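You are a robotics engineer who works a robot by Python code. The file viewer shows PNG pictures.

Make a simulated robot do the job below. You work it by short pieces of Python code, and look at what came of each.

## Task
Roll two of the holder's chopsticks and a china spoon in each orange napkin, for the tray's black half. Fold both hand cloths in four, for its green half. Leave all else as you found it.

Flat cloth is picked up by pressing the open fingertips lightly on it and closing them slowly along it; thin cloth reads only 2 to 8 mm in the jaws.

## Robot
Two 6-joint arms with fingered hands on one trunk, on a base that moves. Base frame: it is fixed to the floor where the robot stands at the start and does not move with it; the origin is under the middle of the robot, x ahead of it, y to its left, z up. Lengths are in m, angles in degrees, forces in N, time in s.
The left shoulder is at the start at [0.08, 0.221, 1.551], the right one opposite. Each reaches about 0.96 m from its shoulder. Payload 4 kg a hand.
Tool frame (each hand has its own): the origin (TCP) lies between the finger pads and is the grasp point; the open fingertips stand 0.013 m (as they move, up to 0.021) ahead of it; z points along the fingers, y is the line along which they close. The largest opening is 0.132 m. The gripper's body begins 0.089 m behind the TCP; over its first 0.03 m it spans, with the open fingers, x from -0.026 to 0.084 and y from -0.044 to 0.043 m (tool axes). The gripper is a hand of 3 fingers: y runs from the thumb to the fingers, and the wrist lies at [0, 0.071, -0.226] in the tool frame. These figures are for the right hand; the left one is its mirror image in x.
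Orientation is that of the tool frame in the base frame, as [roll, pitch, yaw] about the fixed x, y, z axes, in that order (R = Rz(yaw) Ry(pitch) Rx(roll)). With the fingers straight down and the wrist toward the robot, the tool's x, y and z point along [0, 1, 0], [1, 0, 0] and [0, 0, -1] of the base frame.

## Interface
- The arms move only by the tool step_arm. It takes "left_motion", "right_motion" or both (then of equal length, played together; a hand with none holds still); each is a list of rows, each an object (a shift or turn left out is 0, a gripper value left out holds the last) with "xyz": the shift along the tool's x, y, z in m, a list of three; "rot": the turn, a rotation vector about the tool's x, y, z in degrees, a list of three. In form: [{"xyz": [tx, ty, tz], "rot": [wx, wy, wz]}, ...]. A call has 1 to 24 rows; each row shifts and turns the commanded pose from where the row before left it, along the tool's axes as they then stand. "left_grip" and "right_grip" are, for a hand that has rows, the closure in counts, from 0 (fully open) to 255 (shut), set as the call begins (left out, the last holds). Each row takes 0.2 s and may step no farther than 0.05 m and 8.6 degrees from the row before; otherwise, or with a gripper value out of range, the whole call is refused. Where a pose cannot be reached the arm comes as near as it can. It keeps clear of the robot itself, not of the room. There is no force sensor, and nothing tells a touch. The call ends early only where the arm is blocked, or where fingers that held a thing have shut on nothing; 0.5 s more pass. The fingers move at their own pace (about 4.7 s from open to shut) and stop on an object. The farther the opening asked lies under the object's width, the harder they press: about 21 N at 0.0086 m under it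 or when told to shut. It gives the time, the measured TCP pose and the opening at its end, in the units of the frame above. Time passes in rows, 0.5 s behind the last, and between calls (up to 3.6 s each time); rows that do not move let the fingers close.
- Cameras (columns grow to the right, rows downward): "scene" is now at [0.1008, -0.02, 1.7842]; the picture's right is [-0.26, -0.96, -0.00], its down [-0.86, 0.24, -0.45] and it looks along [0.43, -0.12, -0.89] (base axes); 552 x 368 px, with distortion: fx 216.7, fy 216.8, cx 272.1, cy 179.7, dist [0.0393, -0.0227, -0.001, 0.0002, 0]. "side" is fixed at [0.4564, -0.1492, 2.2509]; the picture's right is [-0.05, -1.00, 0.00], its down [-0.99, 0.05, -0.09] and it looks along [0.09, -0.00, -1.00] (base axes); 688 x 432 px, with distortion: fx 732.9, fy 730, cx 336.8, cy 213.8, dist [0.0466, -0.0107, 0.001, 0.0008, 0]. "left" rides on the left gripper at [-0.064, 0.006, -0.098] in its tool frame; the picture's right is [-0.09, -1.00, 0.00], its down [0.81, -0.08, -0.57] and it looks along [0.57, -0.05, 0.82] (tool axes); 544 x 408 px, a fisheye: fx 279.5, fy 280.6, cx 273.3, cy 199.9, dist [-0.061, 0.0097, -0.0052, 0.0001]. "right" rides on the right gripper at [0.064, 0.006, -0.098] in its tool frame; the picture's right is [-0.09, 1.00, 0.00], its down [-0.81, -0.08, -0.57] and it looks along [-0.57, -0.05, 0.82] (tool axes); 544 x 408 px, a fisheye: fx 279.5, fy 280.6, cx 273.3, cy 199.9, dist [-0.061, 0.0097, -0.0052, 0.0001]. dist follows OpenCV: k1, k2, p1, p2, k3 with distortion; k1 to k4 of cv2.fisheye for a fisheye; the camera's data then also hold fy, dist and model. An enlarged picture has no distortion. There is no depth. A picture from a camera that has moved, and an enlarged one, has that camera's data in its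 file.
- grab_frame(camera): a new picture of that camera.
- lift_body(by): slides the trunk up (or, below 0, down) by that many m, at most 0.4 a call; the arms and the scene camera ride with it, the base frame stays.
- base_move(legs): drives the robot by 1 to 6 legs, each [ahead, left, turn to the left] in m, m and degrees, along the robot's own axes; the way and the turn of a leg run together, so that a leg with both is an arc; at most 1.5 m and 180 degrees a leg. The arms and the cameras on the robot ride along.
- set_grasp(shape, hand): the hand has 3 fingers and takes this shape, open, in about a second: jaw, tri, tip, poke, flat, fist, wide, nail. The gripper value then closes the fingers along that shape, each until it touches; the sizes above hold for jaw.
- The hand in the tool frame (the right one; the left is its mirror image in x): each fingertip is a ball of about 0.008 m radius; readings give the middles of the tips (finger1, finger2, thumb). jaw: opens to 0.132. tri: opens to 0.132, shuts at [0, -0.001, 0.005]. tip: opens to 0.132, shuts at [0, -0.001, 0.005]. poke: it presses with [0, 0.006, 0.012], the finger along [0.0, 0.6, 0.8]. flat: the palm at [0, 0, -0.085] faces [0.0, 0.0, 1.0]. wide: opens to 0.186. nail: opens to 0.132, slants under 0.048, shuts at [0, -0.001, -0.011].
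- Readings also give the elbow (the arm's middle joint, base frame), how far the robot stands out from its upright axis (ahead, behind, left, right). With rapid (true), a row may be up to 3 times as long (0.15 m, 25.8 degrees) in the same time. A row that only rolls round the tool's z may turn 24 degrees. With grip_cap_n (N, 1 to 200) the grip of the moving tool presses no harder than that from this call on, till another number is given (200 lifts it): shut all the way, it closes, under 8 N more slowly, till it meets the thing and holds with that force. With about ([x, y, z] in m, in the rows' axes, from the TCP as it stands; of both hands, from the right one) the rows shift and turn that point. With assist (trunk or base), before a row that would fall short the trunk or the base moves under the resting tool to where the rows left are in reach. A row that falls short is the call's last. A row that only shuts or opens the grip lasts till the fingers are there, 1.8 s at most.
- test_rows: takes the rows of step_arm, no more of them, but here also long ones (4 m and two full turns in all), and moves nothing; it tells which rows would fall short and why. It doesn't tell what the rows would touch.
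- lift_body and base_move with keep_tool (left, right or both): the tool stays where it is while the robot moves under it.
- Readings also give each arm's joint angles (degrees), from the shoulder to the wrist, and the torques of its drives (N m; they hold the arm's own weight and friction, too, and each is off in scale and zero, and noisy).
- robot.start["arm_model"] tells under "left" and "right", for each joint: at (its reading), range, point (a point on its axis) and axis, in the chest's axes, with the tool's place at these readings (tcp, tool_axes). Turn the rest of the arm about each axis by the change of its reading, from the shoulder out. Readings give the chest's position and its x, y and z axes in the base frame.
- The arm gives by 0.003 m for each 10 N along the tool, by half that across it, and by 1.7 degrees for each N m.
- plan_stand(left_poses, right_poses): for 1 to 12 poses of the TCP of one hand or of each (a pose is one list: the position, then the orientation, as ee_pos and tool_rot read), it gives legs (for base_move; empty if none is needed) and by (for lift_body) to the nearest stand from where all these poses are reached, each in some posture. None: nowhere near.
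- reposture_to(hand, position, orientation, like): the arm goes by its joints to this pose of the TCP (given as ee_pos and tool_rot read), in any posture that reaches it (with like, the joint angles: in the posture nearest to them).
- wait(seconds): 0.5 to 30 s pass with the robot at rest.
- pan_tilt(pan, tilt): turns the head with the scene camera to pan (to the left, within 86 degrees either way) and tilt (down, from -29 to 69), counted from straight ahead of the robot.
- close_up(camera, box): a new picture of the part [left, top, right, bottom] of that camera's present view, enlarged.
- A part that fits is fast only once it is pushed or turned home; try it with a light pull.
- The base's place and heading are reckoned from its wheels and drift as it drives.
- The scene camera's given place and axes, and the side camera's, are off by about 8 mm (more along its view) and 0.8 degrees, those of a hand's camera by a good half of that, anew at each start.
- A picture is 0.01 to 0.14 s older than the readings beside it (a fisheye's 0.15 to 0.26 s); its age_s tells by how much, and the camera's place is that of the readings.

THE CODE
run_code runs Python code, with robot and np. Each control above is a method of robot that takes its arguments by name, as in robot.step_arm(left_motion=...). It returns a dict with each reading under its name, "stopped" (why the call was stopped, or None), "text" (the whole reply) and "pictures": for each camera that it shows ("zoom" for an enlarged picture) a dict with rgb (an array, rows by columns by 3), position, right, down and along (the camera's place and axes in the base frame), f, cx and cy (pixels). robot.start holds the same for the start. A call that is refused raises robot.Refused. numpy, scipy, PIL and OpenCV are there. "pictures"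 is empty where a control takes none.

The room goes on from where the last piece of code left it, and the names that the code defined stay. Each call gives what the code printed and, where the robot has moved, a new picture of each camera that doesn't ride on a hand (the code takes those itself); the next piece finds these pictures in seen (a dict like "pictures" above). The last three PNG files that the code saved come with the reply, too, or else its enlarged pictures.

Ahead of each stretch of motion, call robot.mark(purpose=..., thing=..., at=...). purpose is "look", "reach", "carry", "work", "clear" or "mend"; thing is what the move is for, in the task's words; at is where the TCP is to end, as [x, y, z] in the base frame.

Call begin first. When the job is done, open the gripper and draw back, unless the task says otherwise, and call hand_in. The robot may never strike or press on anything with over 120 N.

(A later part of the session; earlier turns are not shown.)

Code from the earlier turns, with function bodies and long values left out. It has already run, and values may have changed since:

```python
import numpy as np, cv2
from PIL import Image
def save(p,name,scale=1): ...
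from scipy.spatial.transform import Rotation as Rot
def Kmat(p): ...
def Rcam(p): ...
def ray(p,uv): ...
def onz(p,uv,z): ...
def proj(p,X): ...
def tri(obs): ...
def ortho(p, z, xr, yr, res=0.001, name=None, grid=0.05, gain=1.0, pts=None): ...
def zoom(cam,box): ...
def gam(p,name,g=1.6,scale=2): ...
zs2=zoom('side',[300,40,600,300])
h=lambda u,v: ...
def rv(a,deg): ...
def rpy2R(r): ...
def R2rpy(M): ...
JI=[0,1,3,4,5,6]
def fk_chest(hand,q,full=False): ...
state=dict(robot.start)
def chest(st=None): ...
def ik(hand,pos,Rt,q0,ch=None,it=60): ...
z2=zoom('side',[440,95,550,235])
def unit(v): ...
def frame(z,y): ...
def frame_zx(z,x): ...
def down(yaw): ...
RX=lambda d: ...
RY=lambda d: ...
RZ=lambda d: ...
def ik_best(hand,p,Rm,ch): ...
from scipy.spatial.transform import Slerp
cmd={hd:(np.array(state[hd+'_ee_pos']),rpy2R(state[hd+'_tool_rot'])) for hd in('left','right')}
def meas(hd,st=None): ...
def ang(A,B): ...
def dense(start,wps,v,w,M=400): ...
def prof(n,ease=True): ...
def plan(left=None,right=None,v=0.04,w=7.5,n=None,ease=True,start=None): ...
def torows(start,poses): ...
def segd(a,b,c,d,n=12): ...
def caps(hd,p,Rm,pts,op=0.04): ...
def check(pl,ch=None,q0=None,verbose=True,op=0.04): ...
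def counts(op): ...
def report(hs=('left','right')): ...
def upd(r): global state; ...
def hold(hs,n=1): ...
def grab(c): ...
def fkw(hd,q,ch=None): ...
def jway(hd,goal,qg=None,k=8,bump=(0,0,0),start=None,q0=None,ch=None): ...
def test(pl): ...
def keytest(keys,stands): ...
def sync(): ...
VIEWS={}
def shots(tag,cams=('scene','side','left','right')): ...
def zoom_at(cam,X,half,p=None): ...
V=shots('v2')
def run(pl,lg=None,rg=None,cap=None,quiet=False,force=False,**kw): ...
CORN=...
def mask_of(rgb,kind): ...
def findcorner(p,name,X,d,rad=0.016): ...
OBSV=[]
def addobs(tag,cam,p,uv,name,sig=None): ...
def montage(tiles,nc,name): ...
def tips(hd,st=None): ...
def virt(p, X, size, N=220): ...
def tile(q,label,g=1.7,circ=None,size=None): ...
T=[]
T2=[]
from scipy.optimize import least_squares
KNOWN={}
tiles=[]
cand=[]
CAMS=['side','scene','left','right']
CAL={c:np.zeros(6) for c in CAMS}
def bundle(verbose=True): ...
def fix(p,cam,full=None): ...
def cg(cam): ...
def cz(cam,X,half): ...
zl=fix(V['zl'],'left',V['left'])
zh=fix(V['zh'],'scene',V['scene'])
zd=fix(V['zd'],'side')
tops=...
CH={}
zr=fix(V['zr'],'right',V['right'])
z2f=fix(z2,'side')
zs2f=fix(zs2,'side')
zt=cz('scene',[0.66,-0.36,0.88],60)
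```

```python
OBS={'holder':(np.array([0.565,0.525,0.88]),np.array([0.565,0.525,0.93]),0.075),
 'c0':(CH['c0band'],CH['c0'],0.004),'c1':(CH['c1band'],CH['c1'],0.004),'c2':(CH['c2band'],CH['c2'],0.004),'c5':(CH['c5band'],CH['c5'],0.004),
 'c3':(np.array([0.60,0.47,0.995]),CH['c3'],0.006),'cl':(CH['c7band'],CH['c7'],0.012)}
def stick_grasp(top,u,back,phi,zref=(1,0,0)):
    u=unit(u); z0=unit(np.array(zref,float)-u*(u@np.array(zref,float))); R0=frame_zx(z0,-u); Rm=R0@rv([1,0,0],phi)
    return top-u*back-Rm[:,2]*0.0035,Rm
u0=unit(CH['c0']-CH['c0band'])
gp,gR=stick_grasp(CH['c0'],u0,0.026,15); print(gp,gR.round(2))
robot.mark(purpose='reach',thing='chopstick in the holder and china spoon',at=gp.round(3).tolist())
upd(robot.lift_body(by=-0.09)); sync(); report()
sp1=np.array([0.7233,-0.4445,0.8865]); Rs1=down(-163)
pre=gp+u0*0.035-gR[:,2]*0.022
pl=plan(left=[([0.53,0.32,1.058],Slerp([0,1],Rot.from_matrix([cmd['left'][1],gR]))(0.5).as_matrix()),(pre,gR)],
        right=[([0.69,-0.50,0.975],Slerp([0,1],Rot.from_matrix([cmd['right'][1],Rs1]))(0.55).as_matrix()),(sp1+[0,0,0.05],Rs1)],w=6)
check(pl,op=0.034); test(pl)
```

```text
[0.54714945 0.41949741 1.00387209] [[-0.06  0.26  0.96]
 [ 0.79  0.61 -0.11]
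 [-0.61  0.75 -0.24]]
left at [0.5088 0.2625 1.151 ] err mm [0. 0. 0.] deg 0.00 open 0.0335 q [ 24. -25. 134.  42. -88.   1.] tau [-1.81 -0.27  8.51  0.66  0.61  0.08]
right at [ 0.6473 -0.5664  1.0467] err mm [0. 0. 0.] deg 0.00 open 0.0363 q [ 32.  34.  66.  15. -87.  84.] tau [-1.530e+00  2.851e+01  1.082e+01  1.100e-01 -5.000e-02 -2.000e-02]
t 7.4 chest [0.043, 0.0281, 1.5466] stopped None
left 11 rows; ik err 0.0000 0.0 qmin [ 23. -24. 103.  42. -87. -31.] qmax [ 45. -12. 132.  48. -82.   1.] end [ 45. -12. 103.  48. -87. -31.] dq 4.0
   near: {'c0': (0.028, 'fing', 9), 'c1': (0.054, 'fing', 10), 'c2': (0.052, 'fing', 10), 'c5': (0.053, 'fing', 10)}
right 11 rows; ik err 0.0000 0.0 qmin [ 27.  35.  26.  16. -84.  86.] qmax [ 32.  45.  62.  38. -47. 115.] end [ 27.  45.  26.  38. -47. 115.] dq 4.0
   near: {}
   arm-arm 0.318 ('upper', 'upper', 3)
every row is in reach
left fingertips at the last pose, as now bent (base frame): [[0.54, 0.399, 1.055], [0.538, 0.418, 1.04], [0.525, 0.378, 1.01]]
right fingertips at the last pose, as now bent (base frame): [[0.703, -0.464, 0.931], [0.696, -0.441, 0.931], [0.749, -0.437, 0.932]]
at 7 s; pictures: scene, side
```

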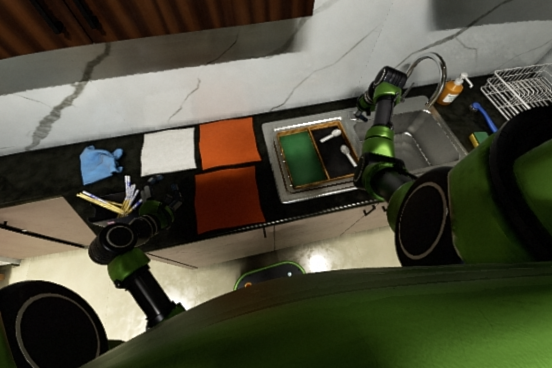

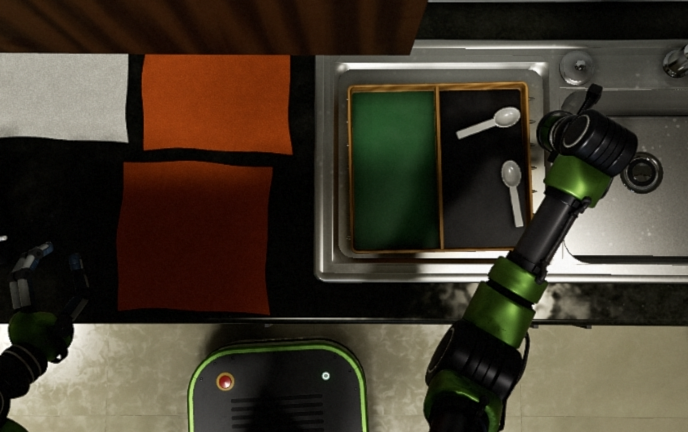

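```python
print([l for l in state['text'].split('\n') if not l.startswith(('left_','right_'))])
```

```text
['time_s: 7.4', "left hand out of reach, approached as far as the arm can: row 1 (row 1: the arm would meet the robot's body; short by 0.086 m and 0.0 degrees)", 'trunk travel left (down, up): [-0.799, 0.041]', 'robot x, y, heading: [0.0386, 0.0311, -0.2]', 'stands out: [0.69, 0.29, 0.37, 0.64]', 'chest position: [0.043, 0.0281, 1.5466]', 'chest axes: [[1.0, -0.0012, -0.0019], [0.0012, 1.0, 0.0009], [0.0019, -0.0009, 1.0]]', 'head pan, tilt: [-15.3, 63.1]']
at 7 s; pictures: none, as the robot has not moved
```

```python
run(pl,lg=counts(0.028))
V=shots('v3')
def mark_on(p,pts,name,g=1.6,scale=2,rad=None):
    im=(255*(p['rgb']/255.)**(1/g)).astype(np.uint8); im=cv2.resize(im,None,fx=scale,fy=scale,interpolation=cv2.INTER_CUBIC)
    for X in pts:
        uv=proj(p,X)[0]*scale+(scale-1)/2
        if abs(uv).max()<5000: cv2.drawMarker(im,(int(round(uv[0])),int(round(uv[1]))),(0,255,0),cv2.MARKER_CROSS,12,1)
    Image.fromarray(im).save(name)
V['zl']=zoom_at('left',gp,130); zl3=fix(V['zl'],'left',V['left'])
mark_on(zl3,[CH[k] for k in('c0','c0band','c1','c2','c5','c3','c4','c6')]+list(tips('left')),'a.png')
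V['zr']=zoom_at('right',sp1,150); zr3=fix(V['zr'],'right',V['right'])
mark_on(zr3,[[0.7072,-0.3917,0.884],[0.7292,-0.4636,0.884]]+list(tips('right')),'b.png',g=1.2)
```

```text
left at [0.5273 0.3943 1.0299] err mm [-0.7 -0.2 -0.7] deg 0.28 open 0.0273 q [ 46. -13. 103.  48. -87. -31.] tau [-0.51  3.64  9.43  0.8   0.34  0.07]
right at [ 0.7233 -0.445   0.9355] err mm [-0.  -0.5 -1. ] deg 0.36 open 0.0363 q [ 27.  43.  31.  36. -48. 117.] tau [-1.620e+00  3.061e+01  1.076e+01  5.400e-01 -3.000e-02  5.000e-02]
t 10.1 chest [0.0437, 0.0288, 1.5466] stopped None
at 10 s; pictures: scene, side, a.png, b.png
```

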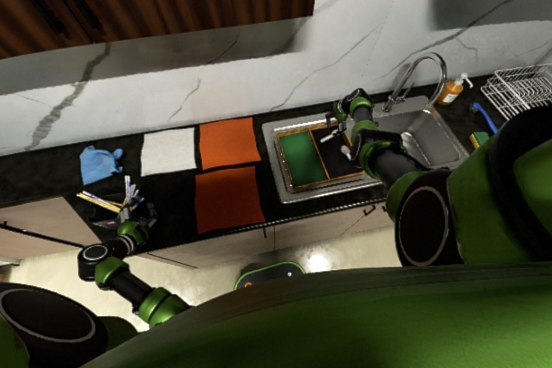

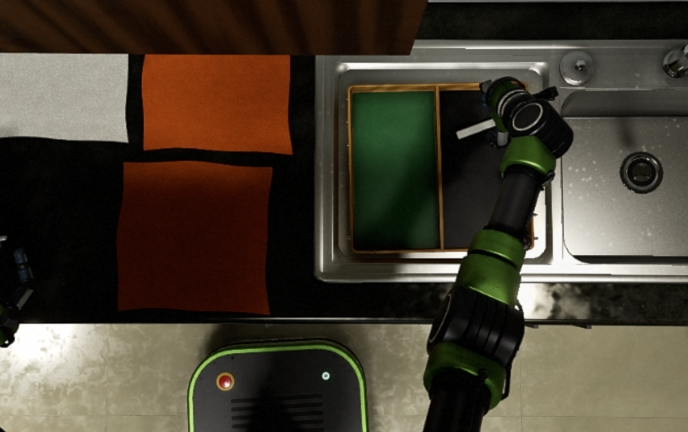

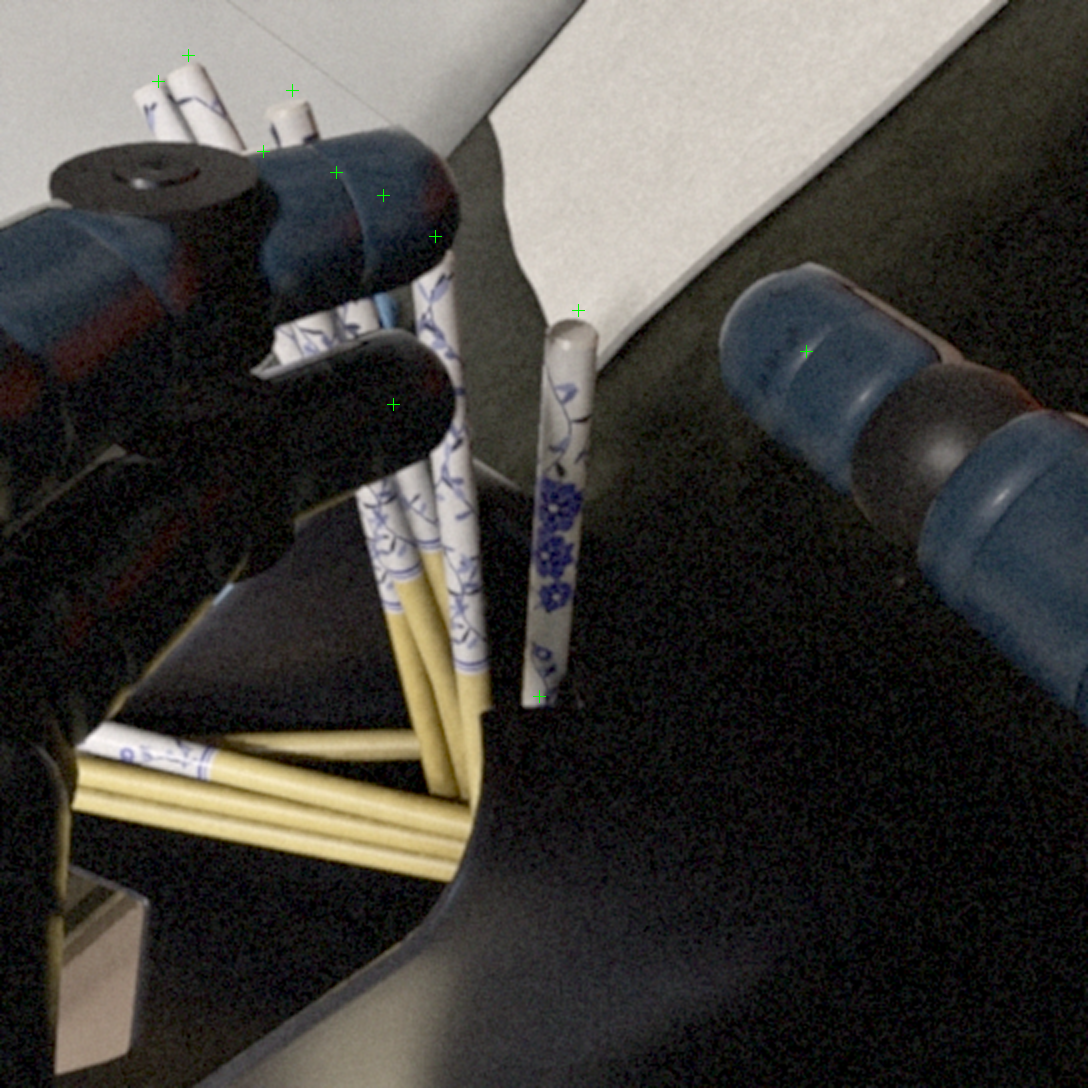

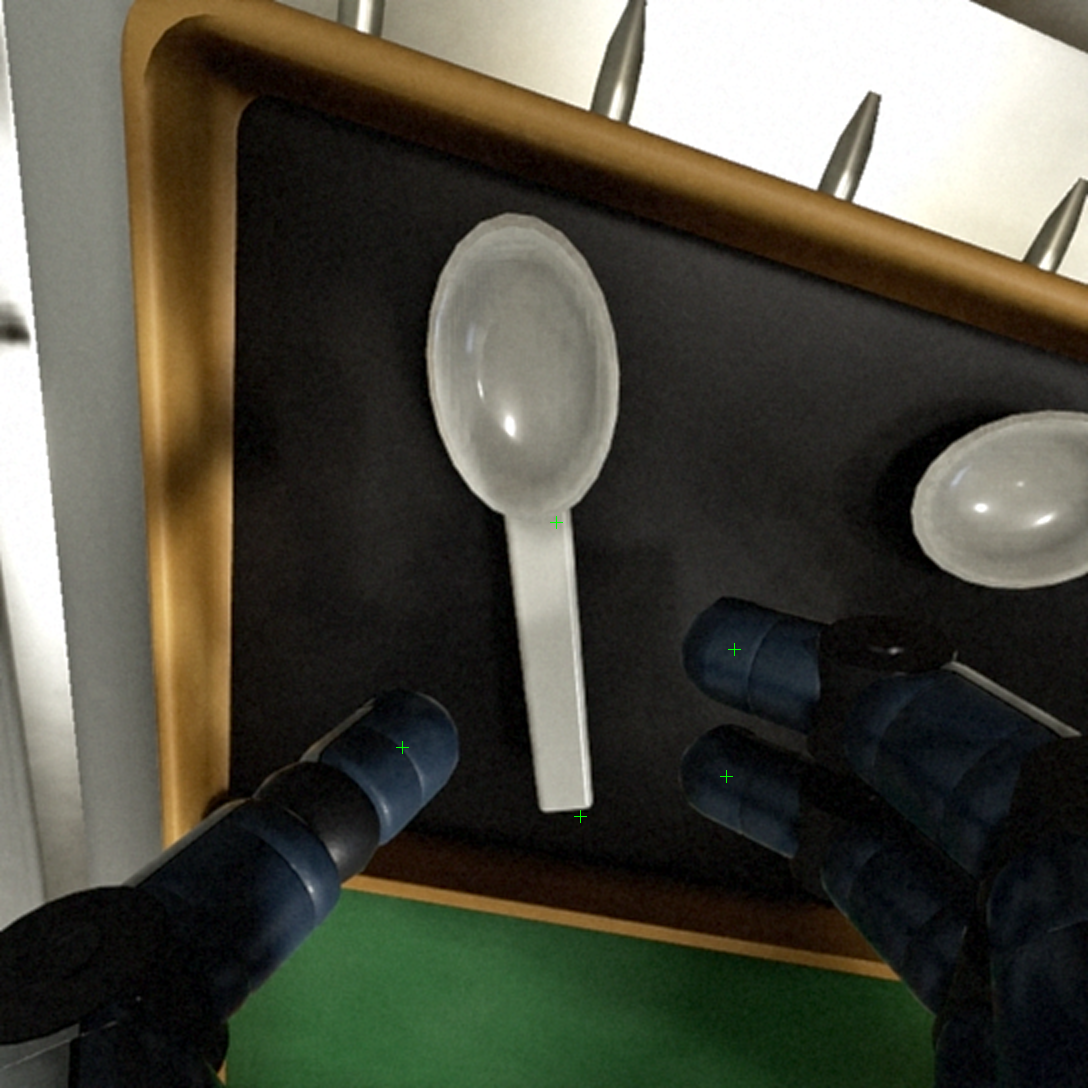

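```python
V2=VIEWS['v2']
for nm,o in {'c0':[('v2','left',V2['zl'],(1007,438)),('v2','side',V2['zd'],(145,374)),('v3','left',V['zl'],(573,330))],
 'c2':[('v2','left',V2['zl'],(765,200)),('v2','scene',V2['zh'],(705,227)),('v2','side',V2['zd'],(17,160)),('v3','left',V['zl'],(289,104))],
 'c3':[('v2','left',V2['zl'],(643,77)),('v2','scene',V2['zh'],(642,134)),('v3','left',V['zl'],(186,67))],
 'c1band':[('v2','left',V2['zl'],(906,590)),('v2','scene',V2['zh'],(653,442)),('v3','left',V['zl'],(471,673))],
 'c7band':[('v2','left',V2['zl'],(620,640)),('v2','scene',V2['zh'],(403,423)),('v3','left',V['zl'],(211,765))],
 'c0band':[('v2','left',V2['zl'],(970,660)),('v2','scene',V2['zh'],(688,480))],
 's1':[('v3','right',V['zr'],(566,808))],'r1':[],
 'n1':[('v3','right',V['zr'],(538,513)),('v2','right',V2['zr'],(434,430)),('v2','side',z2,(687,167))],
 'r2':[('v3','right',V['zr'],(874,94)),('v2','right',V2['zr'],(796,353)),('v2','side',z2,(939,307))],
 'r3':[('v3','right',V['zr'],(1083,181)),('v2','right',V2['zr'],(893,456)),('v2','side',z2,(942,451))]}.items():
    for tag,cam,p,uv in o: addobs(tag,cam,p,h(*uv),nm,sig=0.003 if cam in('left','right') else None)
for hd,p,uvs in(('left',V['zl'],[(383,203),(388,399),(803,345)]),('right',V['zr'],[(733,650),(730,777),(403,745)])):
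    for k,uv in enumerate(uvs):
        nm='tip_v3_%s%d'%(hd,k); KNOWN[nm]=tips(hd)[k]; addobs('v3',hd,p,h(*uv),nm,sig=0.008)
Xs,zc_=bundle()
```

```text
side [-4.  -1.8  1.6] [-0.1   0.17  0.03]
scene [-4.6 15.1  7.3] [ 0.23 -0.22  0.23]
left [-0.7  5.5 16. ] [-0.26 -0.11 -0.04]
right [-5.3 -0.9 -0. ] [0.42 0.66 0.2 ]
zc 0.8621 +- 0.0013 b0 [-0.0016 -0.0005 -0.0005] cost 40.3 93
[('v2', 'scene', 'Wfr', np.float64(1.5)), ('v2', 'scene', 'Wfl', np.float64(1.5)), ('v2', 'left', 'Wnl', np.float64(2.6)), ('v2', 'left', 'Wfl', np.float64(1.7)), ('v2', 'left', 'tip_v2_left0', np.float64(1.5)), ('v2', 'left', 'tip_v2_left1', np.float64(1.4)), ('v2', 'left', 'tip_v2_left2', np.float64(1.9)), ('v2', 'right', 'tip_v2_right0', np.float64(1.4)), ('v2', 'right', 'tip_v2_right2', np.float64(1.3)), ('v0', 'left', 'Wfr', np.float64(1.5)), ('v0', 'left', 'Wnl', np.float64(1.3)), ('v1', 'left', 'N1fl', np.float64(1.7)), ('v1', 'left', 'N2nl', np.float64(1.8)), ('v1', 'left', 'N2fl', np.float64(3.2)), ('v1', 'left', 'Wnr', np.float64(1.5)), ('v1', 'left', 'Wfr', np.float64(2.8)), ('v1', 'left', 'Wnl', np.float64(2.0)), ('v1', 'left', 'Wfl', np.float64(2.1))]
{'N1fl': [0.695, 0.243, 0.8632], 'N1fr': [0.6712, -0.0381, 0.863], 'N1nl': [0.4147, 0.2625, 0.8631], 'N1nr': [0.3905, -0.0199, 0.863], 'N2fl': [0.9966, 0.1848, 0.8631], 'N2fr': [0.975, -0.0967, 0.8632], 'N2nl': [0.7164, 0.205, 0.863], 'N2nr': [0.6932, -0.0767, 0.8629], 'Wfl': [1.0061, 0.4664, 0.8654], 'Wfr': [0.9845, 0.2143, 0.8653], 'Wnl': [0.7546, 0.4844, 0.8654], 'Wnr': [0.7323, 0.2324, 0.8652], 'c0': [0.5523, 0.4011, 1.0169], 'c0band': [0.5482, 0.4608, 0.9702], 'c1band': [0.5675, 0.4753, 0.9684], 'c2': [0.5957, 0.4112, 1.0516], 'c3': [0.6317, 0.4271, 1.0604], 'c7band': [0.5927, 0.5524, 0.9792], 'n1': [0.7329, -0.4636, 0.877], 'r1':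 [0.7773, -0.5485, 0.8595], 'r2': [0.6877, -0.5431, 0.8586], 'r3': [0.6426, -0.5405, 0.8573], 's1': [0.7103, -0.3916, 0.8809], 's2': [0.5316, -0.4944, 0.8828]}
at 10 s; pictures: none, as the robot has not moved
```

```python
ZC=0.862
u0=unit(Xs['c0']-Xs['c0band'])
gp,gR=stick_grasp(Xs['c0'],u0,0.026,15)
robot.mark(purpose='reach',thing='chopstick',at=gp.round(3).tolist())
pl=plan(left=[(gp+u0*0.008-gR[:,2]*0.004,gR),(gp,gR)],v=0.012); check(pl,op=0.028)
run(pl)
run(hold(['left']),lg=255,cap=10)
print(state['left_fingertips'])
mark_on(cz('left',gp,130),list(tips('left')),'a.png')
```

```text
left 4 rows; ik err 0.0000 0.0 qmin [ 46. -11.  93.  48. -86. -35.] qmax [ 47.  -7. 101.  49. -85. -32.] end [ 47.  -7.  93.  49. -85. -35.] dq 3.0
   near: {'holder': (0.035, 'fing', 3), 'c0': (0.009, 'fing', 3), 'c1': (0.024, 'fing', 3), 'c2': (0.025, 'fing', 3), 'c5': (0.027, 'fing', 3), 'c3': (0.048, 'fing', 3)}
left at [0.5469 0.4221 1.0012] err mm [-0.6  0.1 -0.5] deg 0.20 open 0.0273 q [ 47.  -7.  93.  49. -85. -36.] tau [-0.8   5.69  9.26  0.85  0.33  0.02]
t 11.7 chest [0.0438, 0.0288, 1.5466] stopped None
left at [0.547  0.4221 1.001 ] err mm [-0.5  0.1 -0.7] deg 0.22 open 0.0043 q [ 47.  -7.  93.  49. -85. -36.] tau [-0.62  5.87  9.03  0.95  0.14 -0.07]
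t 13.4 chest [0.0439, 0.0289, 1.5466] stopped None
[[-0.0113, 0.0088, 0.0052], [0.0122, 0.009, 0.0047], [0.0006, -0.0099, 0.0036]]
at 13 s; pictures: scene, side, a.png
```

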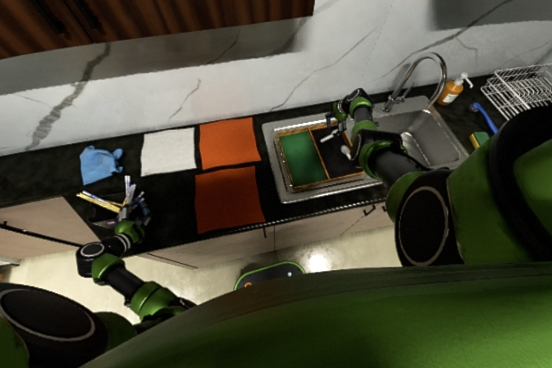

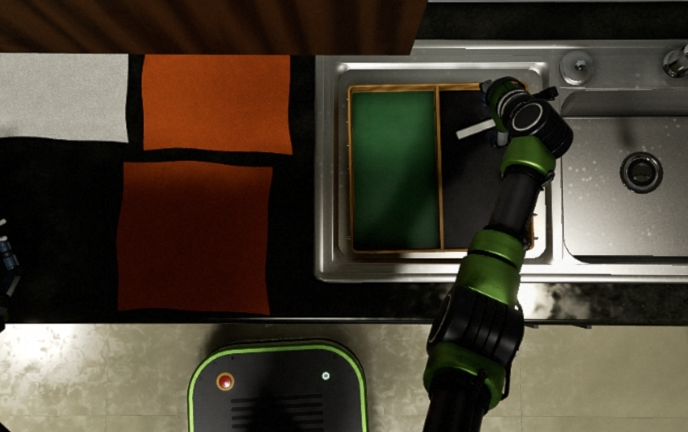

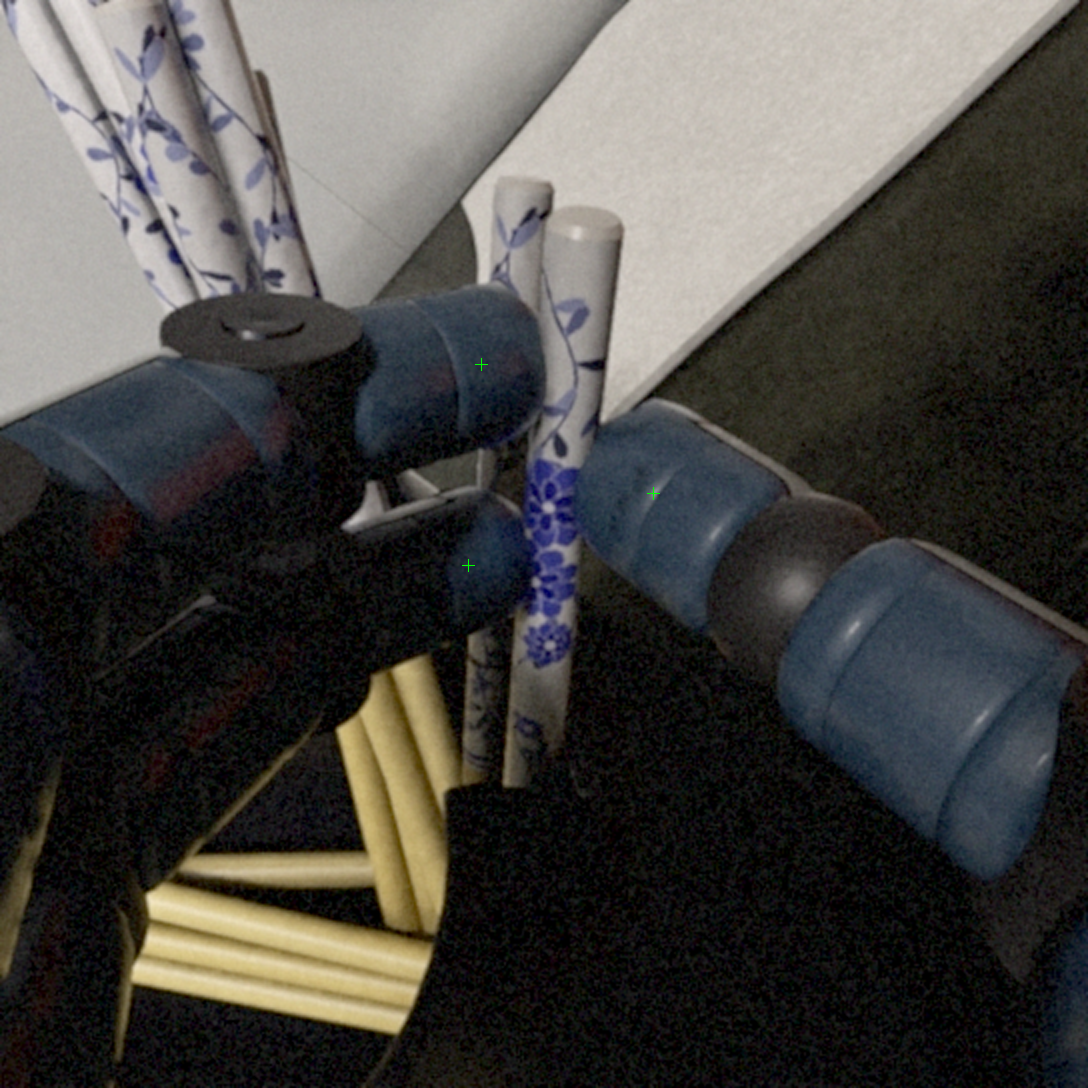

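```python
def sl(A,B,t): return Slerp([0,1],Rot.from_matrix([A,B]))(t).as_matrix()
N1={k[2:]:Xs[k] for k in Xs if k.startswith('N1')}
hd1=-4.2; e1=np.array([np.cos(np.radians(hd1)),np.sin(np.radians(hd1)),0]); e2=np.array([-e1[1],e1[0],0])
C1=(N1['nr']+N1['fr'])/2+e2*0.093; C1[2]=ZC; print(C1)
Rlay=down(90+hd1)
lay1=C1+e1*0.096-e2*0.013+[0,0,0.0175]
p0,R0=cmd['left']
R1=R0@rv([1,0,0],8); R2=R0@rv([1,0,0],17)
wl=[(p0+u0*0.06,R0),(p0+u0*0.125,R1),(p0+u0*0.185,R2),([0.60,0.17,1.08],sl(R2,Rlay,0.4)),(lay1+[0,0.01,0.075],sl(R2,Rlay,0.93)),(lay1+[0,0,0.035],Rlay)]
pl=plan(left=wl,v=0.03,w=7.5); check(pl,op=0.005); test(pl)
for p,Rm in pl['left']: print((p+Rm[:,0]*0.219).round(3),end=' ')
```

```text
[0.53765573 0.06372431 0.862     ]
left 21 rows; ik err 0.0000 0.0 qmin [ -15.  -12.   54.   33. -103.  -33.] qmax [ 45.  27. 122.  48. -77.  93.] end [-15.  27.  54.  40. -77.  92.] dq 12.0
   near: {'holder': (0.046, 'fing', 0), 'c0': (0.001, 'fing', 0), 'c1': (0.027, 'fing', 0), 'c2': (0.029, 'fing', 0), 'c5': (0.033, 'fing', 0), 'c3': (0.056, 'fing', 0)}
every row is in reach
left fingertips at the last pose, as now bent (base frame): [[0.646, 0.052, 0.91], [0.622, 0.053, 0.91], [0.633, 0.034, 0.911]]
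[0.537 0.584 0.875] [0.538 0.565 0.89 ] [0.539 0.542 0.907] [0.541 0.52  0.925] [0.542 0.497 0.943] [0.544 0.477 0.963] [0.545 0.454 0.98 ] [0.528 0.427 0.978] [0.511 0.398 0.974] [0.497 0.367 0.969] [0.483 0.334 0.966] [0.469 0.302 0.964] [0.456 0.267 0.962] [0.445 0.231 0.958] [0.436 0.195 0.954] [0.429 0.16  0.949] [0.423 0.127 0.944] [0.418 0.096 0.939] [0.415 0.075 0.93 ] [0.414 0.064 0.92 ] [0.414 0.06  0.914]
at 13 s; pictures: scene, side
```

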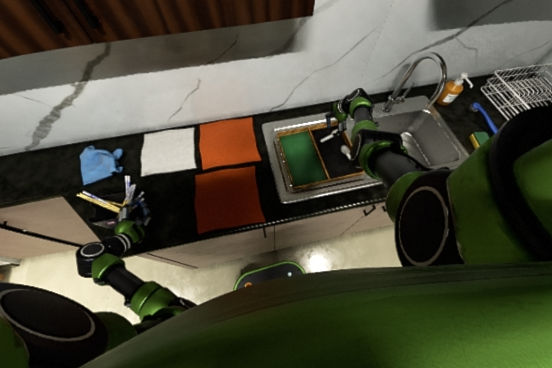

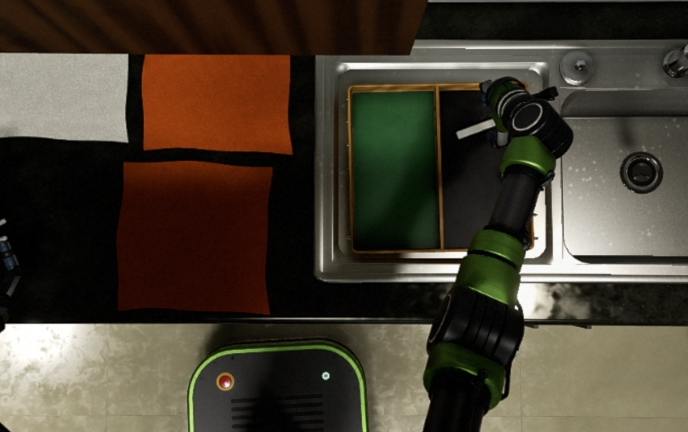

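```python
robot.mark(purpose='carry',thing='chopstick to the near napkin',at=lay1.round(3).tolist())
wl=[(p0+u0*0.06,R0),(p0+u0*0.13,R1),(p0+u0*0.215,R2),([0.60,0.16,1.10],sl(R2,Rlay,0.4)),(lay1+[0,0.01,0.08],sl(R2,Rlay,0.93)),(lay1+[0,0,0.035],Rlay)]
pl=plan(left=wl,v=0.026,w=7.5); check(pl,op=0.005)
run(pl)
V=shots('v4')
zc4=cz('scene',[0.57,0.48,1.0],50); gam(zc4,'a.png',1.8)
p,Rm=meas('left'); pts=[p+Rm@[t,0,0.0035] for t in(-0.026,0.05,0.1,0.15,0.219)]
zl4=cz('left',p+Rm[:,0]*0.05,200); mark_on(zl4,pts,'b.png')
zd4=cz('side',C1,110); mark_on(zd4,pts,'c.png')
```

```text
left 24 rows; ik err 0.0000 0.0 qmin [ -15.  -13.   54.   33. -104.  -34.] qmax [ 45.  27. 125.  48. -77.  93.] end [-15.  27.  54.  40. -77.  92.] dq 12.0
   near: {'holder': (0.045, 'fing', 0), 'c0': (0.001, 'fing', 0), 'c1': (0.026, 'fing', 0), 'c2': (0.029, 'fing', 0), 'c5': (0.032, 'fing', 0), 'c3': (0.056, 'fing', 0)}
left at [0.6337 0.0434 0.9148] err mm [ 1.3 -0.3  0.3] deg 0.14 open 0.0043 q [-15.  26.  56.  41. -77.  93.] tau [-0.17 15.92  8.8   0.6   0.06  0.03]
t 19.4 chest [0.0453, 0.0277, 1.5466] stopped None
at 19 s; pictures: scene, side, a.png, b.png, c.png
```

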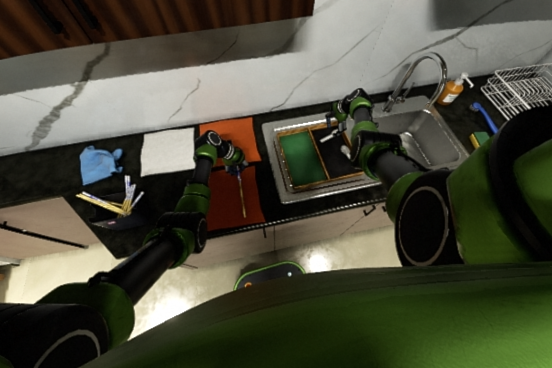

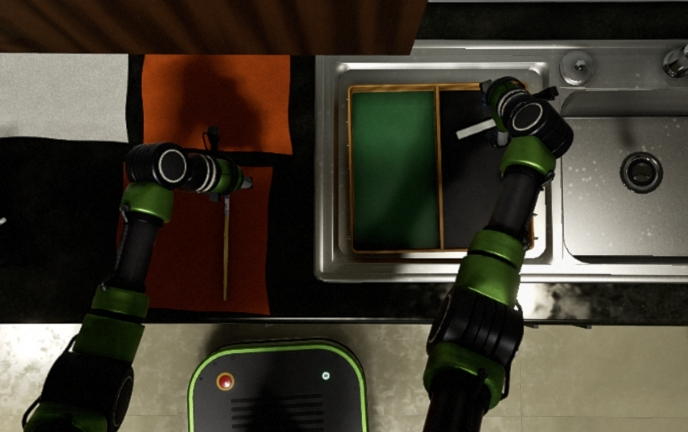

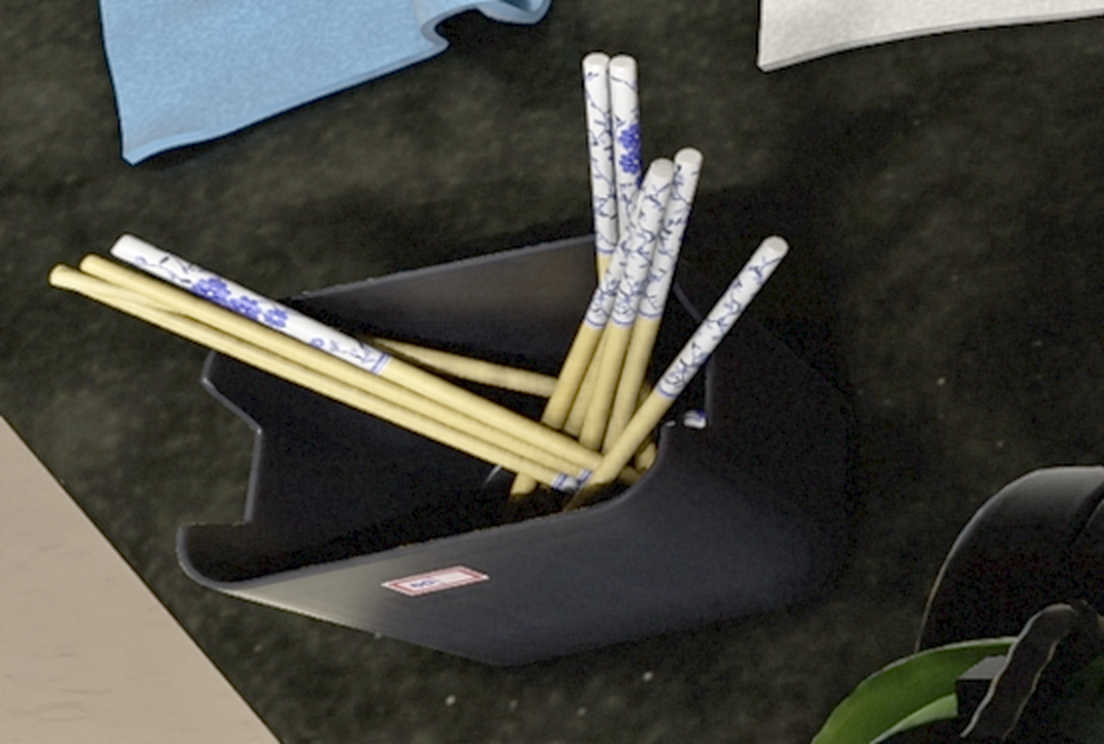

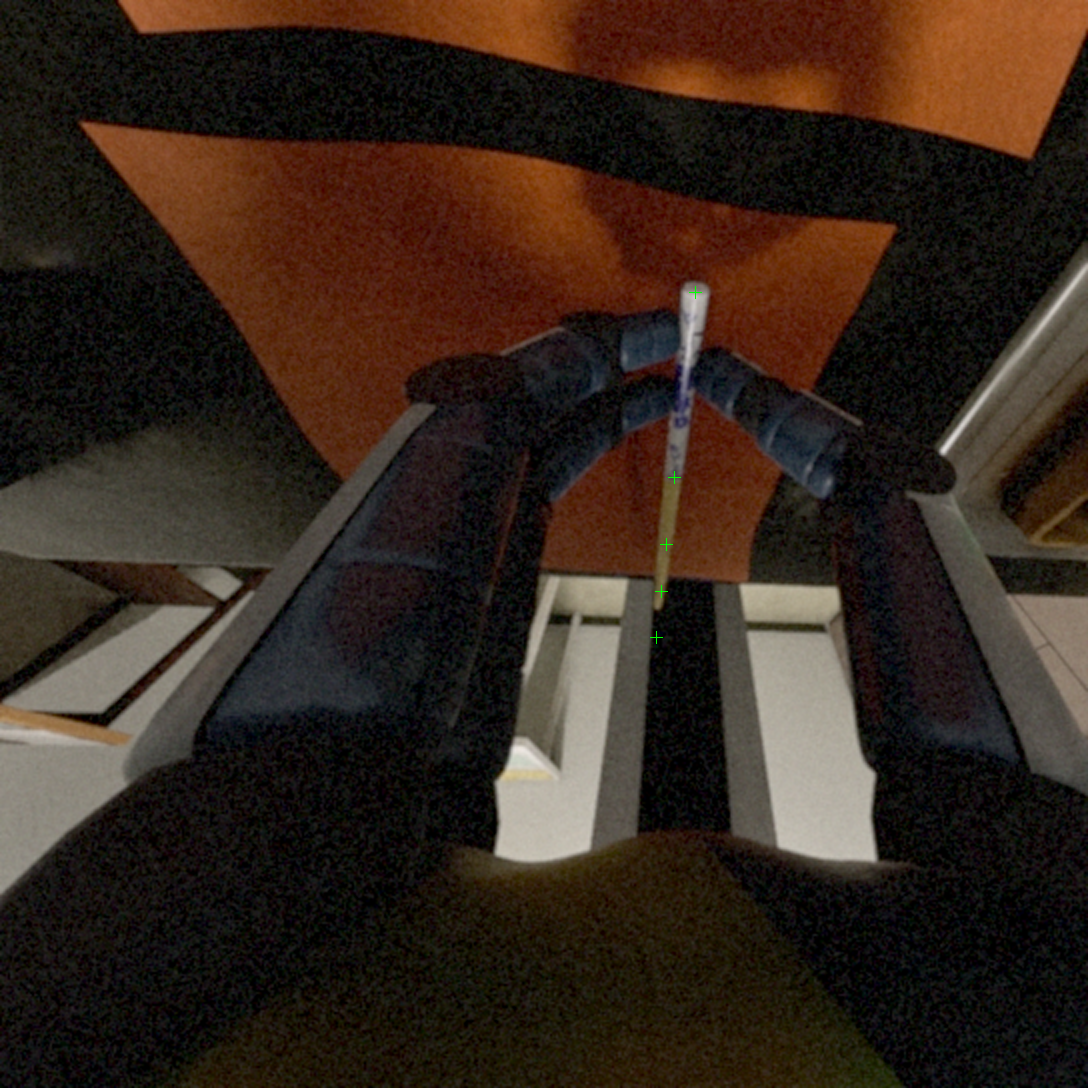

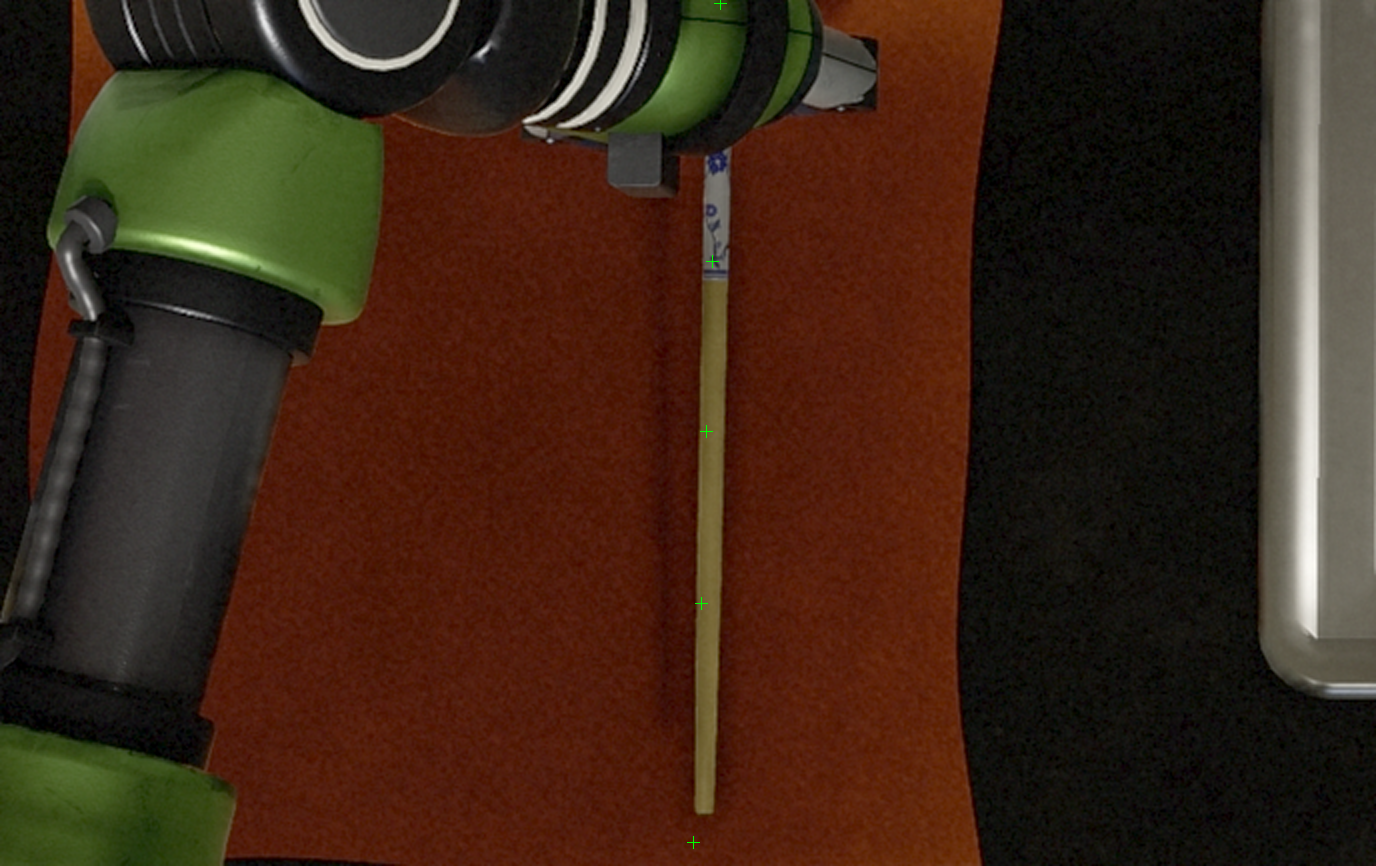

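```python
tip,e=tri([(zd4,h(705,812)),(zl4,h(658,606))]); p,Rm=meas('left'); print(tip,e,Rm.T@(tip-p))
band,e=tri([(zd4,h(715,279)),(zl4,h(673,477))]); print(band,e,Rm.T@(band-p))
zd=cz('side',[0.58,0.41,1.02],50); gam(zd,'a.png',1.8)
ZC4=zc4
```

```text
[0.42334088 0.05848225 0.89389688] [0.0003, 0.0003] [ 0.21093495 -0.00032873  0.02053561]
[0.57880671 0.04721648 0.90651725] [0.0003, 0.0003] [ 0.05503976 -0.00019977  0.00818706]
at 19 s; pictures: a.png
```

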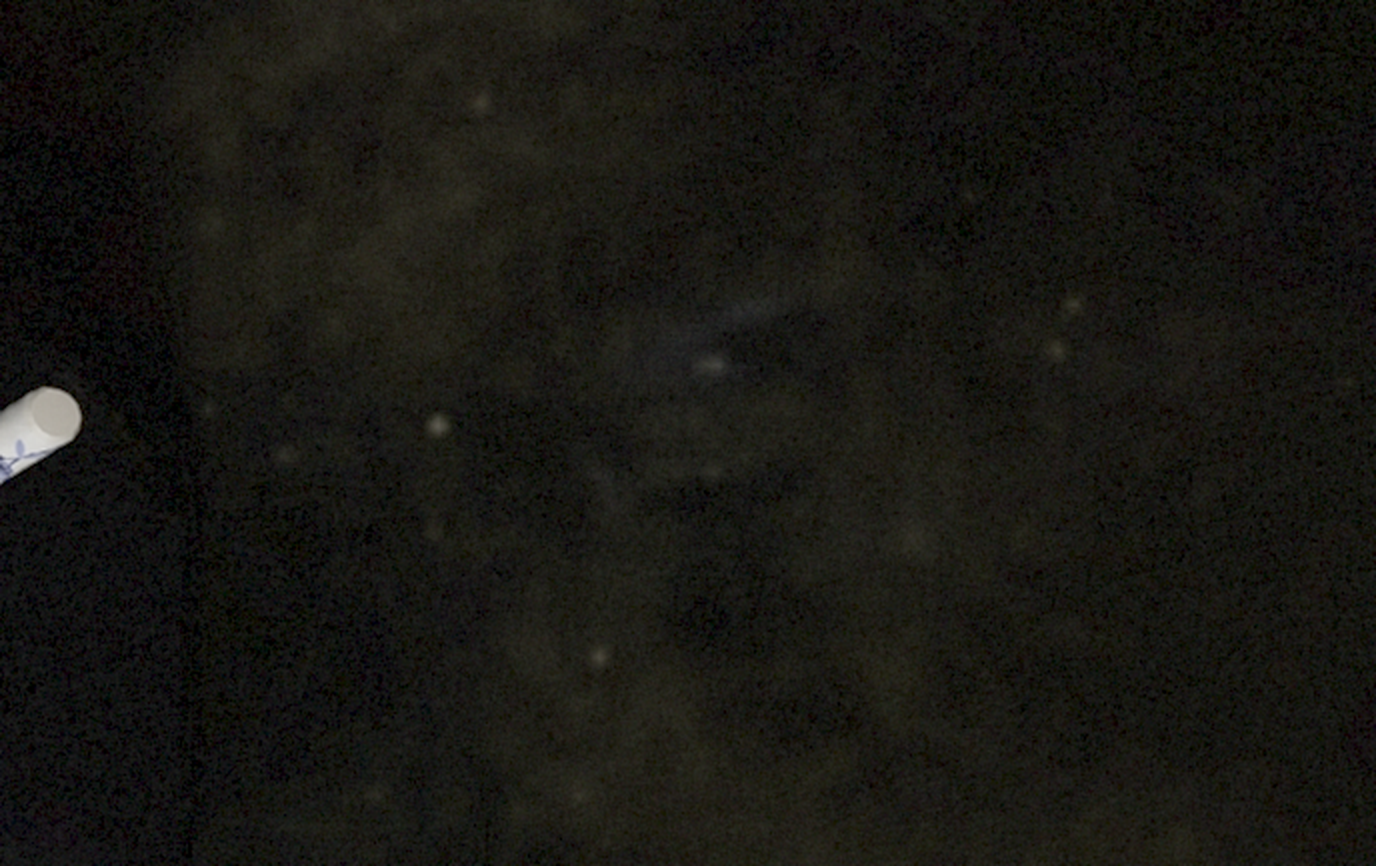

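```python
def on_ray_at(p,uv,X,dist):
    d=ray(p,uv)[0];o=p['position']; t0=(X-o)@d; r2=dist**2-np.linalg.norm(o+d*t0-X)**2
    return [o+d*(t0+s*np.sqrt(max(r2,0))) for s in(1,-1)]
c1,e=tri([(zd,h(57,413)),(ZC4,h(775,245))]); b1=on_ray_at(ZC4,h(665,393),c1,0.0805)[0]; u1=unit(c1-b1); print(c1,e,b1,u1,(c1-u1*0.238))
OBS.pop('c0'); OBS['c1']=(b1,c1,0.004)
Rl=Rlay@rv([0,1,0],2.7); lay1=C1+e1*0.0925-e2*0.013+[0,0,0.0165]
run(plan(left=[(lay1,Rl)],v=0.009))
run(hold(['left']),lg=counts(0.022))
gp,gR=stick_grasp(c1,u1,0.026,12); pre=gp+u1*0.035-gR[:,2]*0.022; print(gp,pre)
pl=plan(left=[(lay1+[0,0.003,0.04],Rl),([0.60,0.16,1.0],sl(Rl,gR,0.3)),([0.56,0.30,1.04],sl(Rl,gR,0.75)),(pre,gR)],v=0.04,w=8)
check(pl,op=0.028); test(pl)
gam(cz('side',C1,110),'a.png',1.6)
```

```text
[0.58271199 0.40465185 1.00976598] [0.0003, 0.0003] [0.56299692 0.46673282 0.96246356] [ 0.24490778 -0.77119217  0.5876077 ] [0.52442394 0.58819558 0.86991535]
left at [0.6301 0.044  0.8792] err mm [1.1 0.  0.7] deg 0.30 open 0.0043 q [-14.  30.  43.  42. -72.  88.] tau [-0.76 16.67  7.99  0.62  0.2   0.02]
t 20.9 chest [0.0453, 0.0277, 1.5466] stopped None
left at [0.6302 0.044  0.8791] err mm [1.2 0.  0.6] deg 0.30 open 0.0223 q [-14.  30.  43.  42. -72.  88.] tau [-0.29 17.03  8.47  0.53  0.02  0.14]
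t 22.1 chest [0.0454, 0.0277, 1.5466] stopped None
[0.57302513 0.42447696 0.99557515] [0.560733   0.39606538 1.02297379]
left 14 rows; ik err 0.0000 0.0 qmin [-14. -15.  47.  25. -93. -14.] qmax [ 36.  30. 117.  41. -75.  94.] end [ 36. -13. 105.  41. -76. -14.] dq 15.0
   near: {'c1': (0.027, 'fing', 13), 'c2': (0.02, 'fing', 13), 'c5': (0.023, 'fing', 13), 'c3': (0.052, 'fing', 13)}
every row is in reach
left fingertips at the last pose, as now bent (base frame): [[0.572, 0.399, 1.042], [0.566, 0.417, 1.028], [0.56, 0.383, 1.007]]
at 22 s; pictures: scene, side, a.png
```

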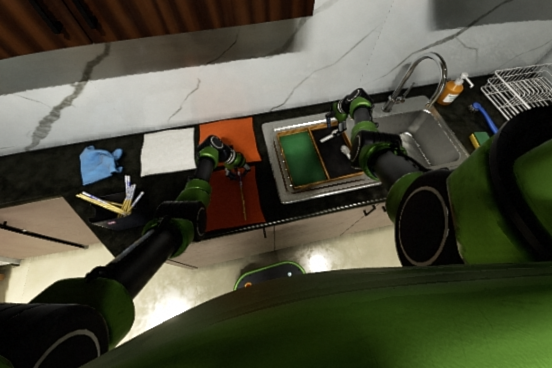

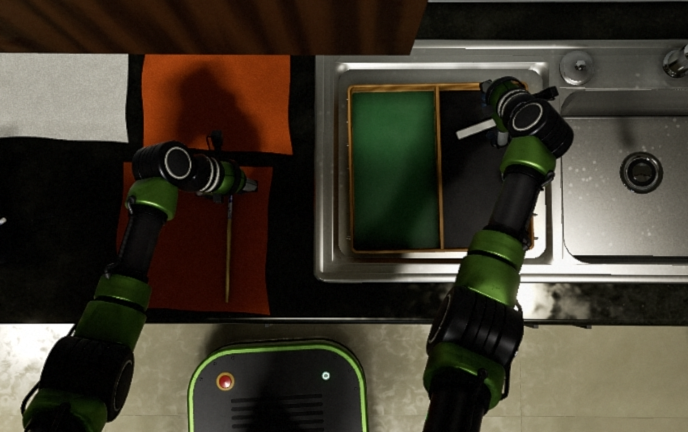

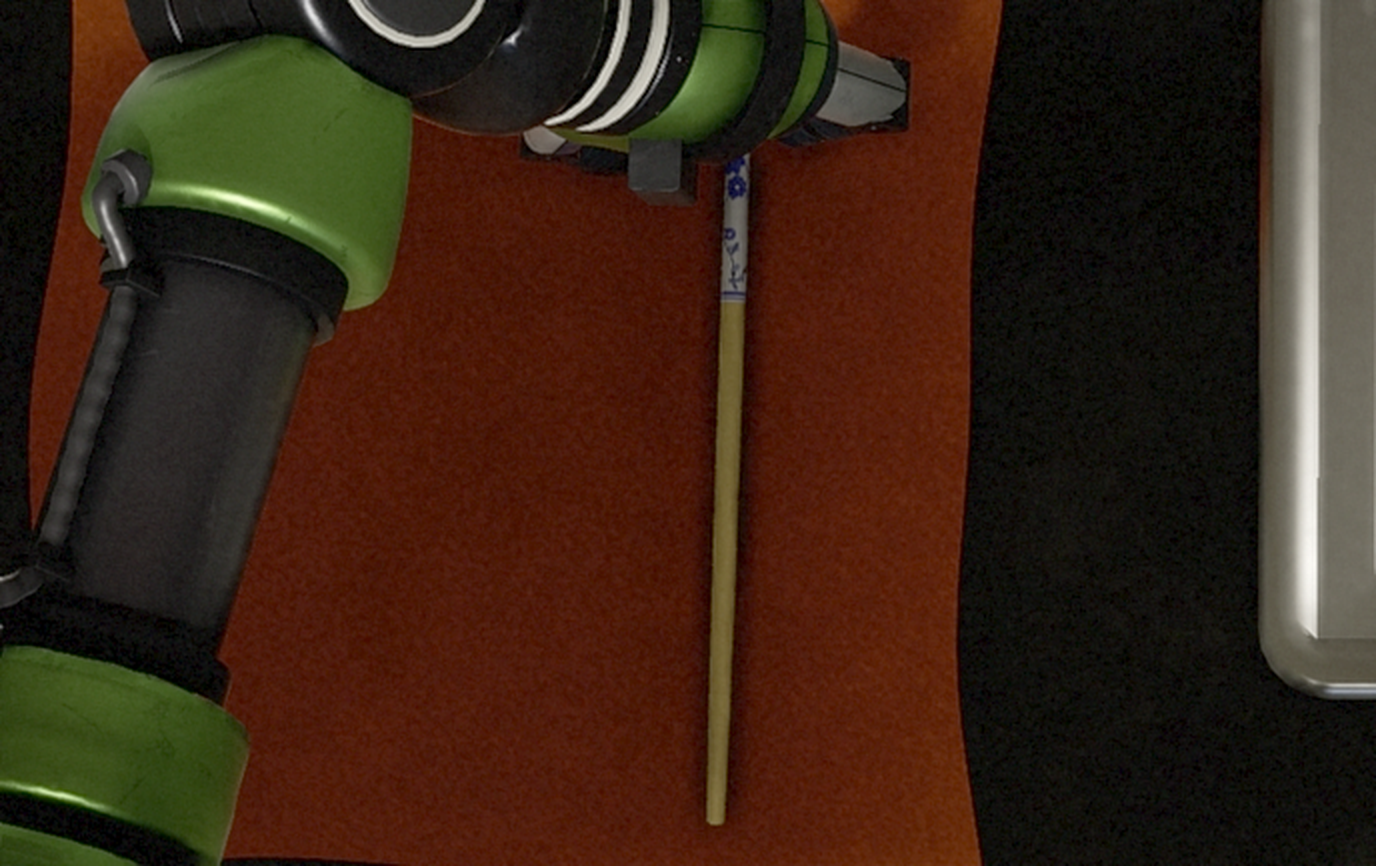

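```python
def fingers(p,Rm,op):
    S=[]; a=op/2+0.0085
    for x in(-0.012,0.012):
        pts=[(x,a,0.005),(x,a+0.019,-0.006),(x,a*0.5+0.047,-0.032),(x,0.04,-0.09)]
        S+=[(p+Rm@pts[i],p+Rm@pts[i+1],0.0085 if i==0 else 0.01) for i in range(3)]
    pts=[(0,-a,0.004),(0,-a-0.017,-0.011),(0,-a*0.5-0.052,-0.04),(0,-0.035,-0.09)]
    return S+[(p+Rm@pts[i],p+Rm@pts[i+1],0.009 if i==0 else 0.011) for i in range(3)]
dv=Xs['c2']-CH['c2']
ST={k:(CH[k]+dv-unit(CH[k]-CH[k+'band'])*0.12,CH[k]+dv) for k in('c2','c5')}
ST['c6']=(CH['c6']+dv-unit([0.25,-0.66,0.71])*0.12,CH['c6']+dv)
for k in('c3','c4'): ST[k]=(CH[k]+dv-unit([0.4,-0.48,0.78])*0.12,CH[k]+dv)
RIM=[np.array(a) for a in[(0.60,0.47,0.992),(0.59,0.461,0.992),(0.581,0.46,0.967),(0.545,0.461,0.967),(0.537,0.462,0.992),(0.524,0.475,0.992),(0.525,0.59,0.992)]]
def room(p,Rm,op,ST):
    m=[(segd(a,b,c,d,20)-r-0.0037,k) for a,b,r in fingers(p,Rm,op) for k,(c,d) in ST.items()]
    m+=[(segd(a,b,RIM[i],RIM[i+1],20)-r-0.001,'rim') for a,b,r in fingers(p,Rm,op) for i in range(len(RIM)-1)]
    return min(m)
for back in(0.02,0.024):
  for phi in(-30,-20,-10,0,12):
    gp,gR=stick_grasp(c1,u1,back,phi); print(back,phi,room(gp-gR[:,1]*0.002,gR,0.018,ST),ik_best('left',gp,gR,chest())[0][JI].round())
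```

```text
0.02 -30 (np.float64(0.00508657722462527), 'c2') [ 22. -12.  77. 117. -18. -86.]
0.02 -20 (np.float64(0.0024479187127849095), 'c2') [ 27. -14.  85.  75. -27. -45.]
0.02 -10 (np.float64(1.4985371878715667e-05), 'c2') [ 32. -14.  91.  57. -42. -30.]
0.02 0 (np.float64(-0.0024006023742527173), 'c2') [ 36. -13.  95.  48. -57. -23.]
0.02 12 (np.float64(-0.006091042082044185), 'c2') [ 38.  -8.  97.  42. -74. -18.]
0.024 -30 (np.float64(0.004645464185514576), 'c2') [ 23. -12.  76. 117. -19. -86.]
0.024 -20 (np.float64(0.001976948378553108), 'c2') [ 28. -14.  84.  75. -28. -47.]
0.024 -10 (np.float64(-0.0005285746517787009), 'c2') [ 33. -14.  90.  58. -42. -31.]
0.024 0 (np.float64(-0.0028697544399757836), 'c2') [ 36. -12.  94.  49. -57. -24.]
0.024 12 (np.float64(-0.00635795369416076), 'c2') [ 39.  -8.  96.  43. -74. -19.]
at 22 s; pictures: none, as the robot has not moved
```

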